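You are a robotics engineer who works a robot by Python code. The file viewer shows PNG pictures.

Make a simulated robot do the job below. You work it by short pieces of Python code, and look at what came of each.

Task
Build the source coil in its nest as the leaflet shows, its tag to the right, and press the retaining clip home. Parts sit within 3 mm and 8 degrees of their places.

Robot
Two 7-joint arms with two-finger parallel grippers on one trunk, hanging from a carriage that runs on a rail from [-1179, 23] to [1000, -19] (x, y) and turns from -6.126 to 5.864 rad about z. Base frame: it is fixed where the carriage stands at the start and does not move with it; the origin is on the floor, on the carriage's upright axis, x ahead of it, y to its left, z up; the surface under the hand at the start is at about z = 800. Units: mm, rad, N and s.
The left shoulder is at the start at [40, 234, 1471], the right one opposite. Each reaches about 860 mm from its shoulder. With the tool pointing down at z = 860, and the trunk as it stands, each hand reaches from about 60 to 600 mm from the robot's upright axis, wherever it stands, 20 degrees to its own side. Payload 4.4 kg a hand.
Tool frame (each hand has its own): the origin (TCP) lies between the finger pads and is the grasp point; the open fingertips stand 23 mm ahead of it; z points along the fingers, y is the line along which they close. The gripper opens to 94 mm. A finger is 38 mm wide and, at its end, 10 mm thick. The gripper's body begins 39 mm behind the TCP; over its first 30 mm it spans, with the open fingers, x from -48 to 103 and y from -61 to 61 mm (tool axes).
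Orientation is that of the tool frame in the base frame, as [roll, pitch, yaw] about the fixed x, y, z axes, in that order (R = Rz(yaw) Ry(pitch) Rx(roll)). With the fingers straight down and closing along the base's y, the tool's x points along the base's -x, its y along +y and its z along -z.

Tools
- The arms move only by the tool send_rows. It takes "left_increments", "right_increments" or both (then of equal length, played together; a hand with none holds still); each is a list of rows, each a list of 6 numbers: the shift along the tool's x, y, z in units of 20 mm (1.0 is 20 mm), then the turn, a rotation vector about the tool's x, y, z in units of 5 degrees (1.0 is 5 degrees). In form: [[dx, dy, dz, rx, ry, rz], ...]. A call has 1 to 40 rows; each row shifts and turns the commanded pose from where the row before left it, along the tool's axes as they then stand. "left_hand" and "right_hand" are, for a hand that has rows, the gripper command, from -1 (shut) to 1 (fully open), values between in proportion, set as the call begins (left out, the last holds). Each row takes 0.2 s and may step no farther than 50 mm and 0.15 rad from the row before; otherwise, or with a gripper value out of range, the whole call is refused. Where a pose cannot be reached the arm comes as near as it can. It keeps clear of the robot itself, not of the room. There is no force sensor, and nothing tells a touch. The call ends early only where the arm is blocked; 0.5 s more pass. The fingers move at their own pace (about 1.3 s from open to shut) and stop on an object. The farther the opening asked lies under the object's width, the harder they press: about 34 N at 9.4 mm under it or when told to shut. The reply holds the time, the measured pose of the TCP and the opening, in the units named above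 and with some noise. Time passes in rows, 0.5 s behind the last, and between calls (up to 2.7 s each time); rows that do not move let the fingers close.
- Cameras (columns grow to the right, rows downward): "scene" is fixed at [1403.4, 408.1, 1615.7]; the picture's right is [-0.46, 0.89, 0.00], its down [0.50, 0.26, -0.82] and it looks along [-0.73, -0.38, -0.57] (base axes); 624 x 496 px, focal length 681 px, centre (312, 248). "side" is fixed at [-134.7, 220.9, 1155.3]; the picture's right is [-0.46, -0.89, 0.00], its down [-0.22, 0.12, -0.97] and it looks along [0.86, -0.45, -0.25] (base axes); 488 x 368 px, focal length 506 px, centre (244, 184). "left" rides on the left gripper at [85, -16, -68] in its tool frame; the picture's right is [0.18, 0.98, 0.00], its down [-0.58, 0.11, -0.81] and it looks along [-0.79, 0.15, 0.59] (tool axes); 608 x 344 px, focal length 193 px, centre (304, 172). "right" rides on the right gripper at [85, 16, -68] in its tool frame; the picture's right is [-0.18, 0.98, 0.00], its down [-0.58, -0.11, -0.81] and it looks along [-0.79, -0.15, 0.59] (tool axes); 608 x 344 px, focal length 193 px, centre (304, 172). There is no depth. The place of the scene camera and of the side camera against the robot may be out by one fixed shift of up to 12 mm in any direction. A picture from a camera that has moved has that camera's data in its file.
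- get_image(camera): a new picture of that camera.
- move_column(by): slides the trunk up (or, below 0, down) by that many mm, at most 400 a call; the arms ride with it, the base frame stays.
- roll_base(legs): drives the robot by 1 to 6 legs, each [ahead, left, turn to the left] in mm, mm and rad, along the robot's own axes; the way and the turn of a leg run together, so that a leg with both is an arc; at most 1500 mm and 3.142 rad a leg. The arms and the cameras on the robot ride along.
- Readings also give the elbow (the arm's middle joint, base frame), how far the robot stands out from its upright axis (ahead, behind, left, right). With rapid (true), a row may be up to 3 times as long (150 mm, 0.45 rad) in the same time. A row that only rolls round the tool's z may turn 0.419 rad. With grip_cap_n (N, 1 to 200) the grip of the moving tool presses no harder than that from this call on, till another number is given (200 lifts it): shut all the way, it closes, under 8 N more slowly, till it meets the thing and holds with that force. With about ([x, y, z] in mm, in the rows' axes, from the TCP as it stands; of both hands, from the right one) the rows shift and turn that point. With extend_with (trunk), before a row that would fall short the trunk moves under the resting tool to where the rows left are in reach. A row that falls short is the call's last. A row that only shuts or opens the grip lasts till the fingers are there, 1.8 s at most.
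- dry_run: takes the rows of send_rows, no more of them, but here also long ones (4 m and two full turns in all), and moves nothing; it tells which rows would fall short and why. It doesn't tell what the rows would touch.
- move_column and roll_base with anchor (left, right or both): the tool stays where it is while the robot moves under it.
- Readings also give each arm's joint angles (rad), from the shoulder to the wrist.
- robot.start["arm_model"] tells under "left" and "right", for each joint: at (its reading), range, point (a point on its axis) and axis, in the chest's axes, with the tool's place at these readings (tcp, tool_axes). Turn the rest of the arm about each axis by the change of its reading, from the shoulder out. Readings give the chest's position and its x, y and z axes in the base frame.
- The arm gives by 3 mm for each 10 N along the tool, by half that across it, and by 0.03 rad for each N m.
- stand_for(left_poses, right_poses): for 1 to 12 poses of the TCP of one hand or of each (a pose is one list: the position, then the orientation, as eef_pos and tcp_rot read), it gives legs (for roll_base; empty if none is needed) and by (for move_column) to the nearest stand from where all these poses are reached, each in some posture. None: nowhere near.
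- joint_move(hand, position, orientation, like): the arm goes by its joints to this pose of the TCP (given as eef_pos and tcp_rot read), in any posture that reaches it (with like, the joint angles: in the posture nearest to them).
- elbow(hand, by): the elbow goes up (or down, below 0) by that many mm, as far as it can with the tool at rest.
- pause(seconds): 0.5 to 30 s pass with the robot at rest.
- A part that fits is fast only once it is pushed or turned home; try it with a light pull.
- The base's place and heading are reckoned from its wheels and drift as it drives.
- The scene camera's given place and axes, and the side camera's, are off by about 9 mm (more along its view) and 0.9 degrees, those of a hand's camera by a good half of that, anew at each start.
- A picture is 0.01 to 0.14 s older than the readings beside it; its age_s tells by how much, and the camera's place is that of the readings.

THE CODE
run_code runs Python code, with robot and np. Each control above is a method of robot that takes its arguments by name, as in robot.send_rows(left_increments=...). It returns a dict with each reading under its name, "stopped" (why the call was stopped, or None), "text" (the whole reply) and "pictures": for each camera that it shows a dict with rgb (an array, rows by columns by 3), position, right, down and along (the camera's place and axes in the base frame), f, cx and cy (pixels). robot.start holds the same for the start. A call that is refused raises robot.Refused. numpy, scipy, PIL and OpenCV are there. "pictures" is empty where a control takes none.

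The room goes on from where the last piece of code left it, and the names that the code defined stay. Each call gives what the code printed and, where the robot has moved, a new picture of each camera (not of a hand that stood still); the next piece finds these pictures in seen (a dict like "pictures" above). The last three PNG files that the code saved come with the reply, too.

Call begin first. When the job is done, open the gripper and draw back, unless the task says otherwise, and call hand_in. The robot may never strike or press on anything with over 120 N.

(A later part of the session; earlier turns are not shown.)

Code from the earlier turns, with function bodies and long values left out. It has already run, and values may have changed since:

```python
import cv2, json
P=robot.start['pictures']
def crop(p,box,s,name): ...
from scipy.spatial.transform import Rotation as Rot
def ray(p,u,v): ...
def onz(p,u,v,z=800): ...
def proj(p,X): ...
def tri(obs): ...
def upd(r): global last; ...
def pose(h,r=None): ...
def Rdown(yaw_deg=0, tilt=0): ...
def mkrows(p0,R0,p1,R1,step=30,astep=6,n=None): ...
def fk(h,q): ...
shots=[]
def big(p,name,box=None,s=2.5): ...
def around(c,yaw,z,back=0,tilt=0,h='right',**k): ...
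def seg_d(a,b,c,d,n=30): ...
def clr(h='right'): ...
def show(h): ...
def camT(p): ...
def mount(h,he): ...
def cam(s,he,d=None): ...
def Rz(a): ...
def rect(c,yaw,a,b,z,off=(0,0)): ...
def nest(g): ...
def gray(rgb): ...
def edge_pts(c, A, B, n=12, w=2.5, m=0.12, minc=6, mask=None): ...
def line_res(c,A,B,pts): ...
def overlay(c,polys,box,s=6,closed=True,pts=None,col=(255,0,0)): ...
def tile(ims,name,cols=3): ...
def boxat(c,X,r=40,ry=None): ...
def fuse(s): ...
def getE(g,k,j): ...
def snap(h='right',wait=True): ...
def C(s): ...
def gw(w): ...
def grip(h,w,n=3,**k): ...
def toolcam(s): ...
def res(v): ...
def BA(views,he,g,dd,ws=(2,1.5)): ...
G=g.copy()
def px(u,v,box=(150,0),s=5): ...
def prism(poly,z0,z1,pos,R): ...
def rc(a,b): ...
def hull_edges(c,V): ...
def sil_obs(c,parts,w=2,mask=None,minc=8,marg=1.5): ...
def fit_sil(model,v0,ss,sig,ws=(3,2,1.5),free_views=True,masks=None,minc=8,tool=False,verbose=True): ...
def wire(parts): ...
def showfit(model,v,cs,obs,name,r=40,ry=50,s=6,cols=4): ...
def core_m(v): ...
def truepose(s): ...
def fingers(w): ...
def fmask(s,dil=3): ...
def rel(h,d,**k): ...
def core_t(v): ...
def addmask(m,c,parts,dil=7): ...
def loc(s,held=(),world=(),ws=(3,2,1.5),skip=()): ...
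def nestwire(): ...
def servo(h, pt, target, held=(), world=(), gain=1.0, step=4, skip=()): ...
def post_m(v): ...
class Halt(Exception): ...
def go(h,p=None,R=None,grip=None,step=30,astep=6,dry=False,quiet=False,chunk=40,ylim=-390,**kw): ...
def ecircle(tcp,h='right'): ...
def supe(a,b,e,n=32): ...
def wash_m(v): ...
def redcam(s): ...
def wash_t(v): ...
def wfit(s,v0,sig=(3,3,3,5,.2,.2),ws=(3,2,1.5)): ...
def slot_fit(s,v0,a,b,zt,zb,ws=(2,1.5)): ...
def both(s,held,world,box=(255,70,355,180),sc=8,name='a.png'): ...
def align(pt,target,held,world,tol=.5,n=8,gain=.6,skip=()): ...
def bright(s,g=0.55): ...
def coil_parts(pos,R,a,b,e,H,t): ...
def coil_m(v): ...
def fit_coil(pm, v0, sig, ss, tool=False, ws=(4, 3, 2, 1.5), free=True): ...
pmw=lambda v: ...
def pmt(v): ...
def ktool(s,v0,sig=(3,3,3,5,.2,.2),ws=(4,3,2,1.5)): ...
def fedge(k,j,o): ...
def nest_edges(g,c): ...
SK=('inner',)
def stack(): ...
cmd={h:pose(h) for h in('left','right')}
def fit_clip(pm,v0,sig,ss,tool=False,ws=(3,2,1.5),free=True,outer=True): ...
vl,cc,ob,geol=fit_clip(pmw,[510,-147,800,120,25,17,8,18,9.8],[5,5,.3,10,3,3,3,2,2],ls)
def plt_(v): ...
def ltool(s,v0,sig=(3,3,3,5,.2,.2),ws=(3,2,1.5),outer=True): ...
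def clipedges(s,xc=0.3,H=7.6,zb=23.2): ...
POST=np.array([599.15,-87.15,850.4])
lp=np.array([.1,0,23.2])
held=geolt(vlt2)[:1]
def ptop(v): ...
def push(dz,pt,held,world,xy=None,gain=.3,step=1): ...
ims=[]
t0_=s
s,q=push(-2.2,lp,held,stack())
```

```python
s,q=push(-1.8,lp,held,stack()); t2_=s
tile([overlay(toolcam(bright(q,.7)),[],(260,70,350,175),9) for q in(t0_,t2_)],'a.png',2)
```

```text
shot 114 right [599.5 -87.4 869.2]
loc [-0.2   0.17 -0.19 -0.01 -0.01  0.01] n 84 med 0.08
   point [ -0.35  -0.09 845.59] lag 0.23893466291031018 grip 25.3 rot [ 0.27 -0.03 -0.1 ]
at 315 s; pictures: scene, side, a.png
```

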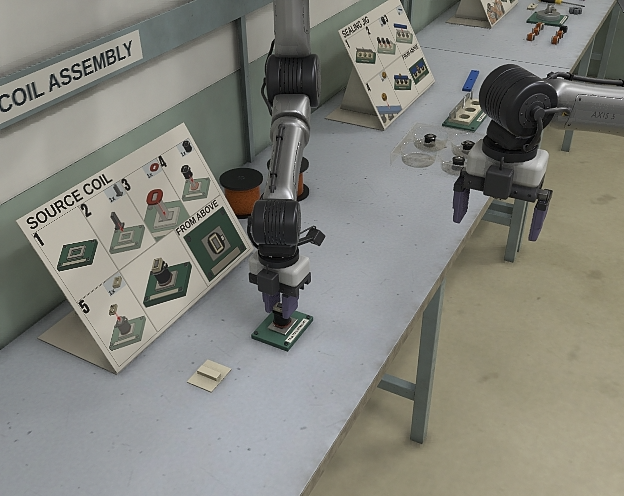

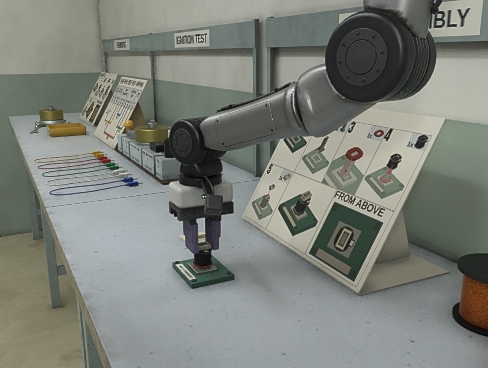

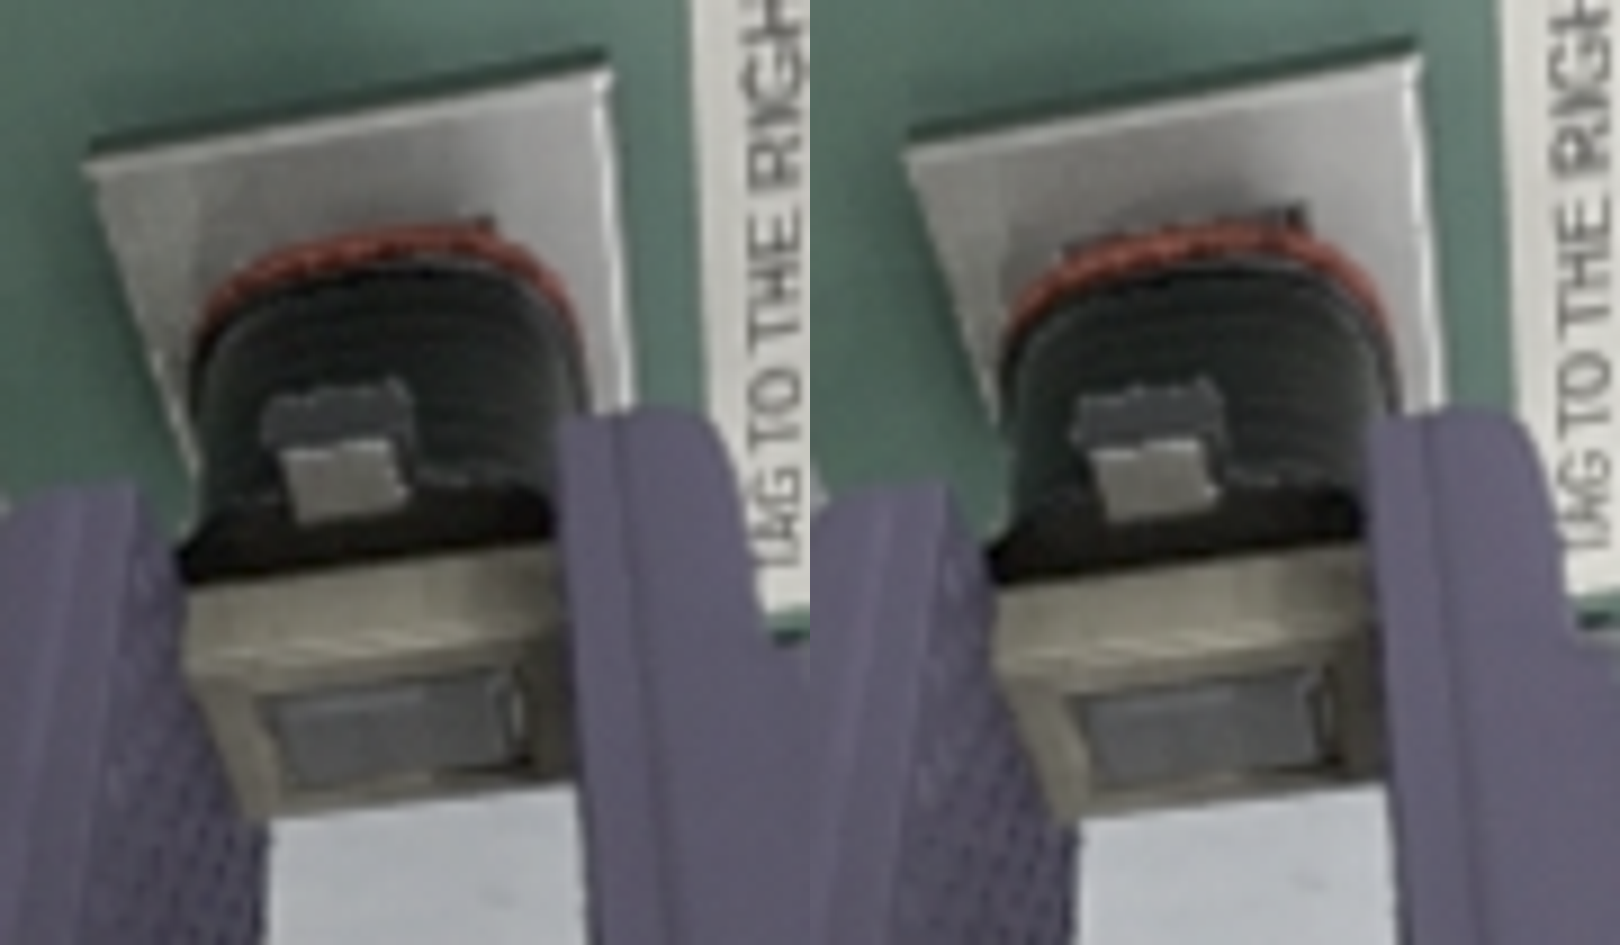

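```python
s,q=push(2.2,lp,held,stack(),G[:2],gain=.6)
s,q=push(2.6,lp,held,stack(),G[:2],gain=.5)
grip('right',31,n=4); grip('right',55,n=3)
rel('right',[0,0,-30],step=6,grip=1)
vL=vl.copy(); vL[:4]=[POST[0],POST[1],842.5,88.7]
def full(): return stack()+geol(vL)[:1]
fin=[]
s=snap(); loc(s,world=full(),skip=SK); fin.append(s)
go('right',R=Rdown(-91.3)); s=snap(); loc(s,world=full(),skip=SK); fin.append(s)
go('right',[599,-20,895],Rdown(-91.3,-20),step=15)
go('right',[599,-15,852],step=10); s=snap(); loc(s,world=full(),skip=SK); fin.append(s)
tile([overlay(C(bright(q,.7)),wire(full()),boxat(C(q),[599,-87,830],38,42),8) for q in fin]+[overlay(C(bright(q,.7)),[],boxat(C(q),[599,-87,830],38,42),8) for q in fin],'a.png',3)
```

```text
shot 115 right [599.9 -87.9 868.1]
loc [ 0.06  0.09 -0.43 -0.02 -0.02  0.07] n 83 med 0.11
   point [ -0.01   0.04 844.02] lag 0.8749510819654915 grip 25.3 rot [ 0.16  0.21 -0.13]
shot 116 right [599.7 -86.9 866.5]
loc [-0.03 -0.51 -0.   -0.02 -0.01  0.04] n 85 med 0.09
   point [  0.15  -0.   842.75] lag 2.2015960370748644 grip 25.3 rot [ 0.22  0.1  -0.15]
grip 31.3
grip 55.2
right pos [599.  -86.5 894.5] err [0.39 1.55 0.75] roterr [ 0.21  0.11 -0.17] grip 94.2 elbow [310.8, -204.8, 1156.3] q [0.042, -0.058, -0.374, 1.297, -0.037, -1.358, 0.407] t 322.3
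   axis-to-leaflet 230
shot 117 right [599.  -86.6 894. ]
loc [ 0.65 -0.72  0.43  0.02 -0.02  0.08] n 113 med 0.09
right pos [599.4 -86.3 894.9] err [0.79 1.75 1.15] roterr [-0.11  0.27  0.05] grip 94.2 elbow [304.5, -164.4, 1160.1] q [0.007, -0.183, -0.188, 1.297, -0.183, -1.347, 1.829] t 326.4
   axis-to-leaflet 261
shot 118 right [598.8 -88.3 895.3]
loc [ 0.17  0.8   0.06  0.02  0.03 -0.2 ] n 118 med 0.10
right pos [598.9 -20.4 896.2] err [-0.1 -0.4  1.2] roterr [ 0.12  0.03 -0.25] grip 94.2 elbow [371.8, -158.2, 1174.9] q [0.218, -0.164, -0.684, 0.993, -0.244, -1.504, 2.342] t 329.1
   axis-to-leaflet 270
right pos [598.8 -15.2 853.4] err [-0.2 -0.2  1.4] roterr [ 0.24  0.08 -0.27] grip 94.2 elbow [416.5, -155.2, 1194.3] q [0.37, -0.164, -0.967, 0.689, 0.019, -1.323, 2.52] t 331.0
   axis-to-leaflet 285
shot 119 right [598.3 -15.  853.4]
loc [ 0.56  1.   -0.81  0.02 -0.03 -0.17] n 114 med 0.16
at 332 s; pictures: scene, right, side, a.png
```

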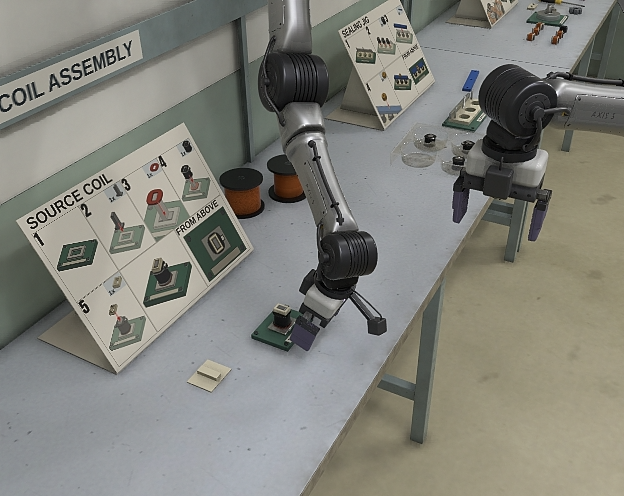

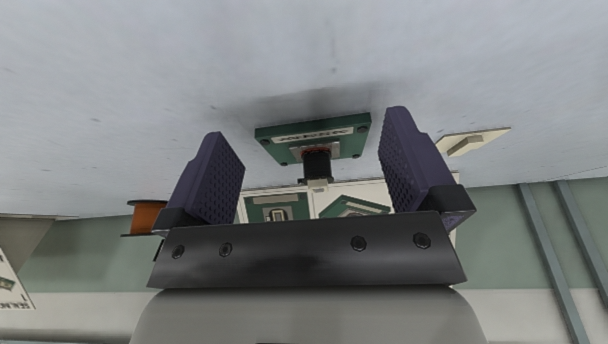

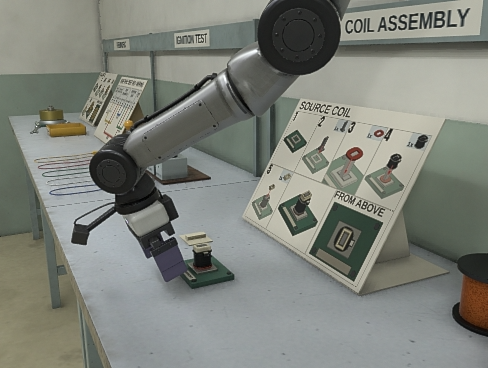

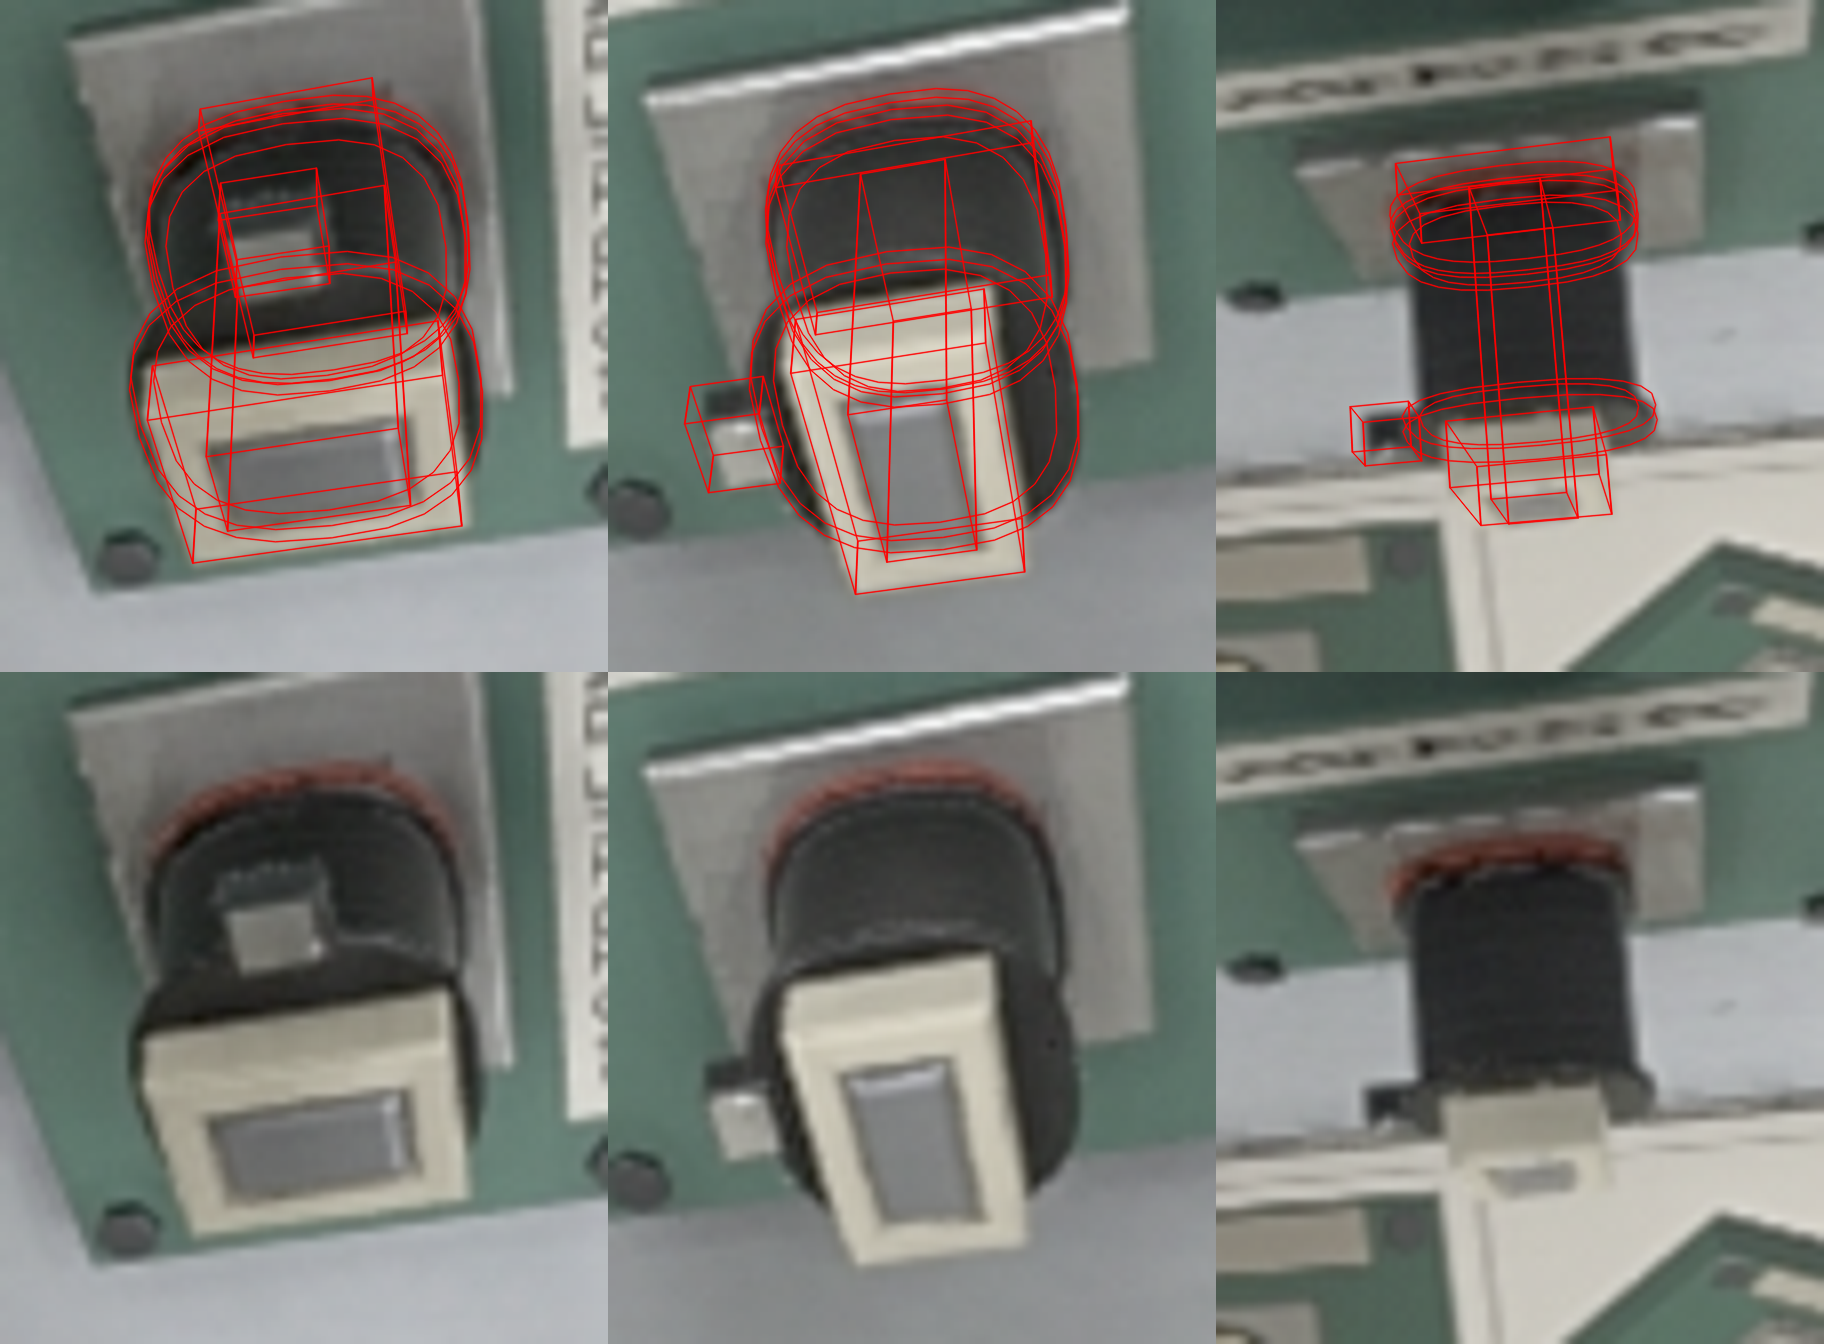

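```python
go('right',[599,0,920],step=12)
go('right',[560,-10,1020],Rdown(-30),step=20)
upd(robot.pause(seconds=2))
a=P['scene']['rgb'];b=robot.get_image(camera='scene')['pictures']['scene']['rgb'];d=robot.get_image(camera='side')['pictures']['side']['rgb']
tile([cv2.resize(x[120:420,0:400],None,fx=2.3,fy=2.3,interpolation=cv2.INTER_CUBIC) for x in(a,b)],'a.png',2)
crop(dict(rgb=d),(150,190,400,310),6,'b.png')
```

```text
right pos [598.4   1.2 920.8] err [-0.6  1.2  0.8] roterr [ 0.24  0.08 -0.27] grip 94.2 elbow [401.3, -175.5, 1180.0] q [0.319, -0.096, -0.951, 1.052, 0.003, -1.599, 2.506] t 333.3
   axis-to-leaflet 257
right pos [ 561.1   -9.7 1020.4] err [1.1 0.3 0.4] roterr [-0.11  0.33 -0.11] grip 94.2 elbow [412.6, -297.3, 1185.9] q [0.358, 0.236, -1.122, 1.709, 0.428, -1.656, 1.653] t 335.9
   axis-to-leaflet 164
at 338 s; pictures: scene, right, side, a.png, b.png
```

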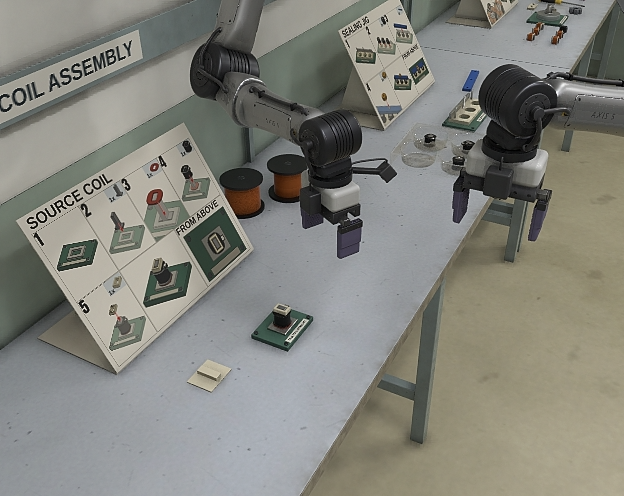

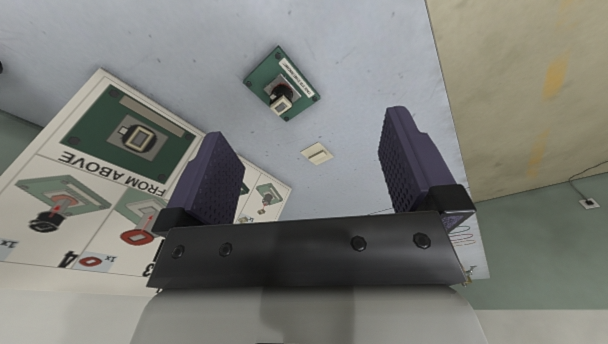

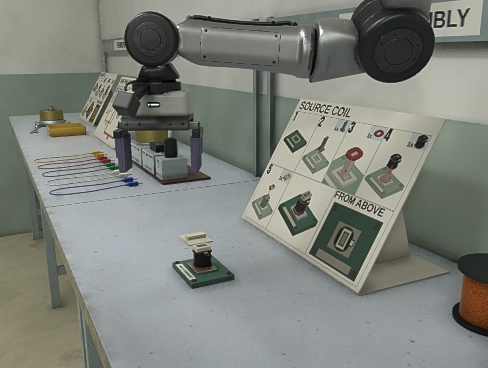

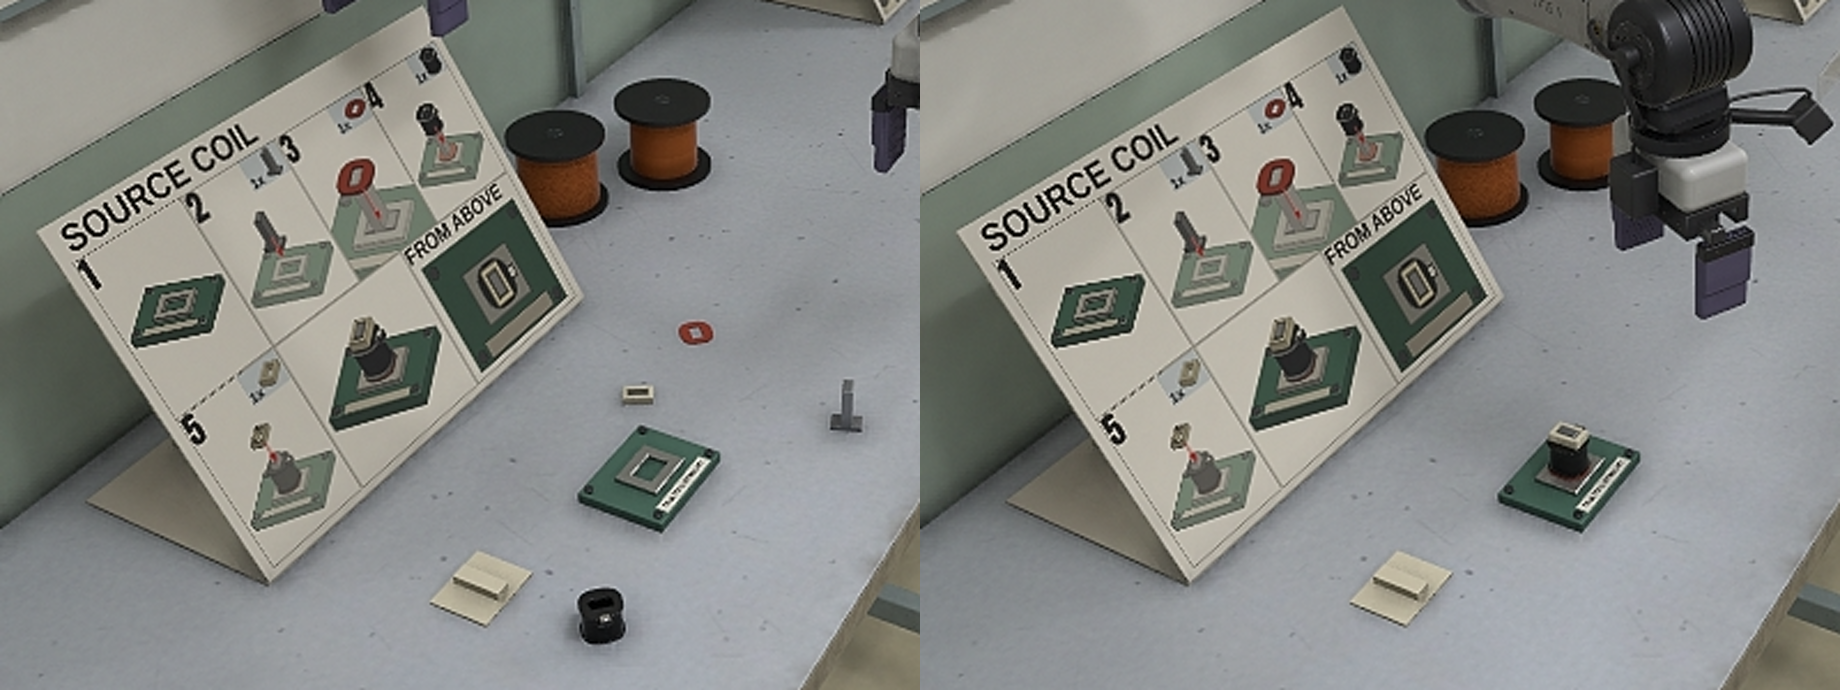

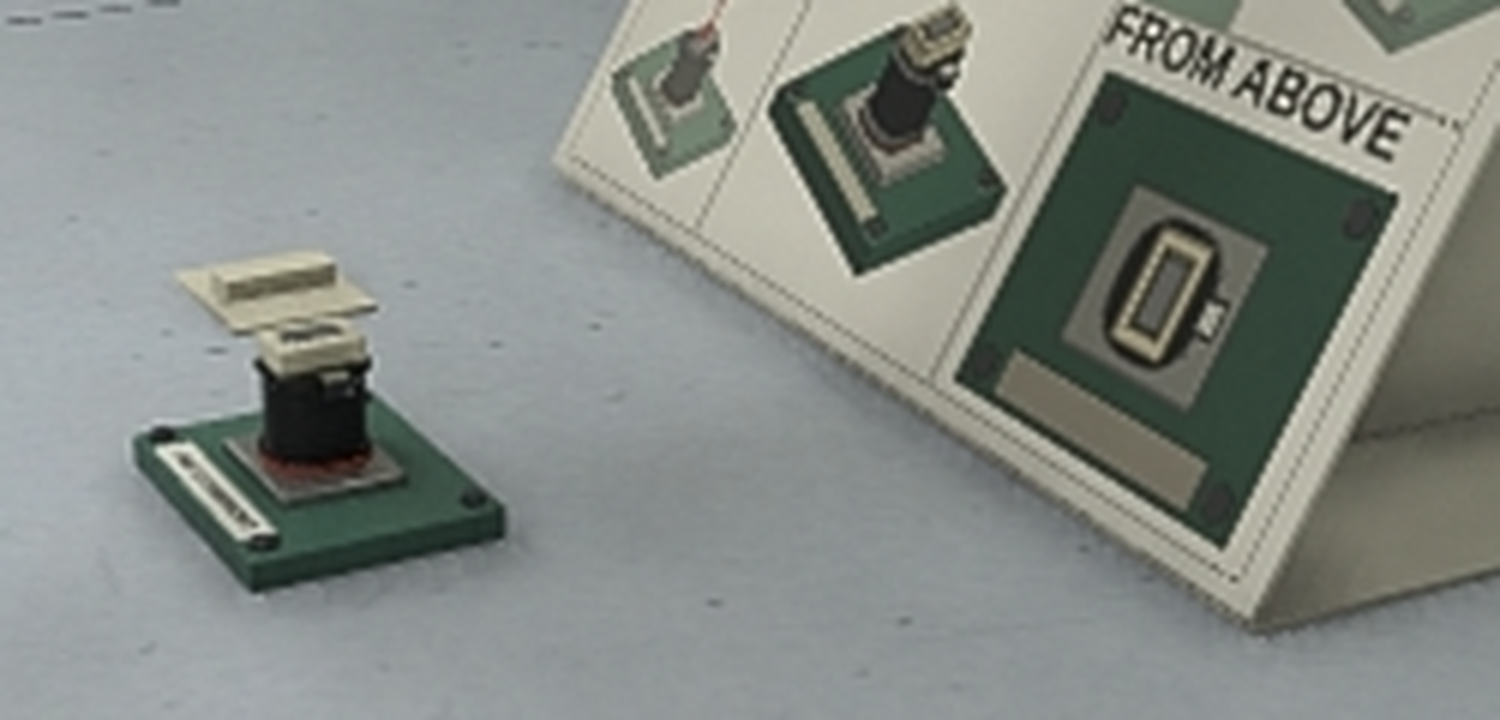

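Request:
hand_in()

```text
Handed in.
```

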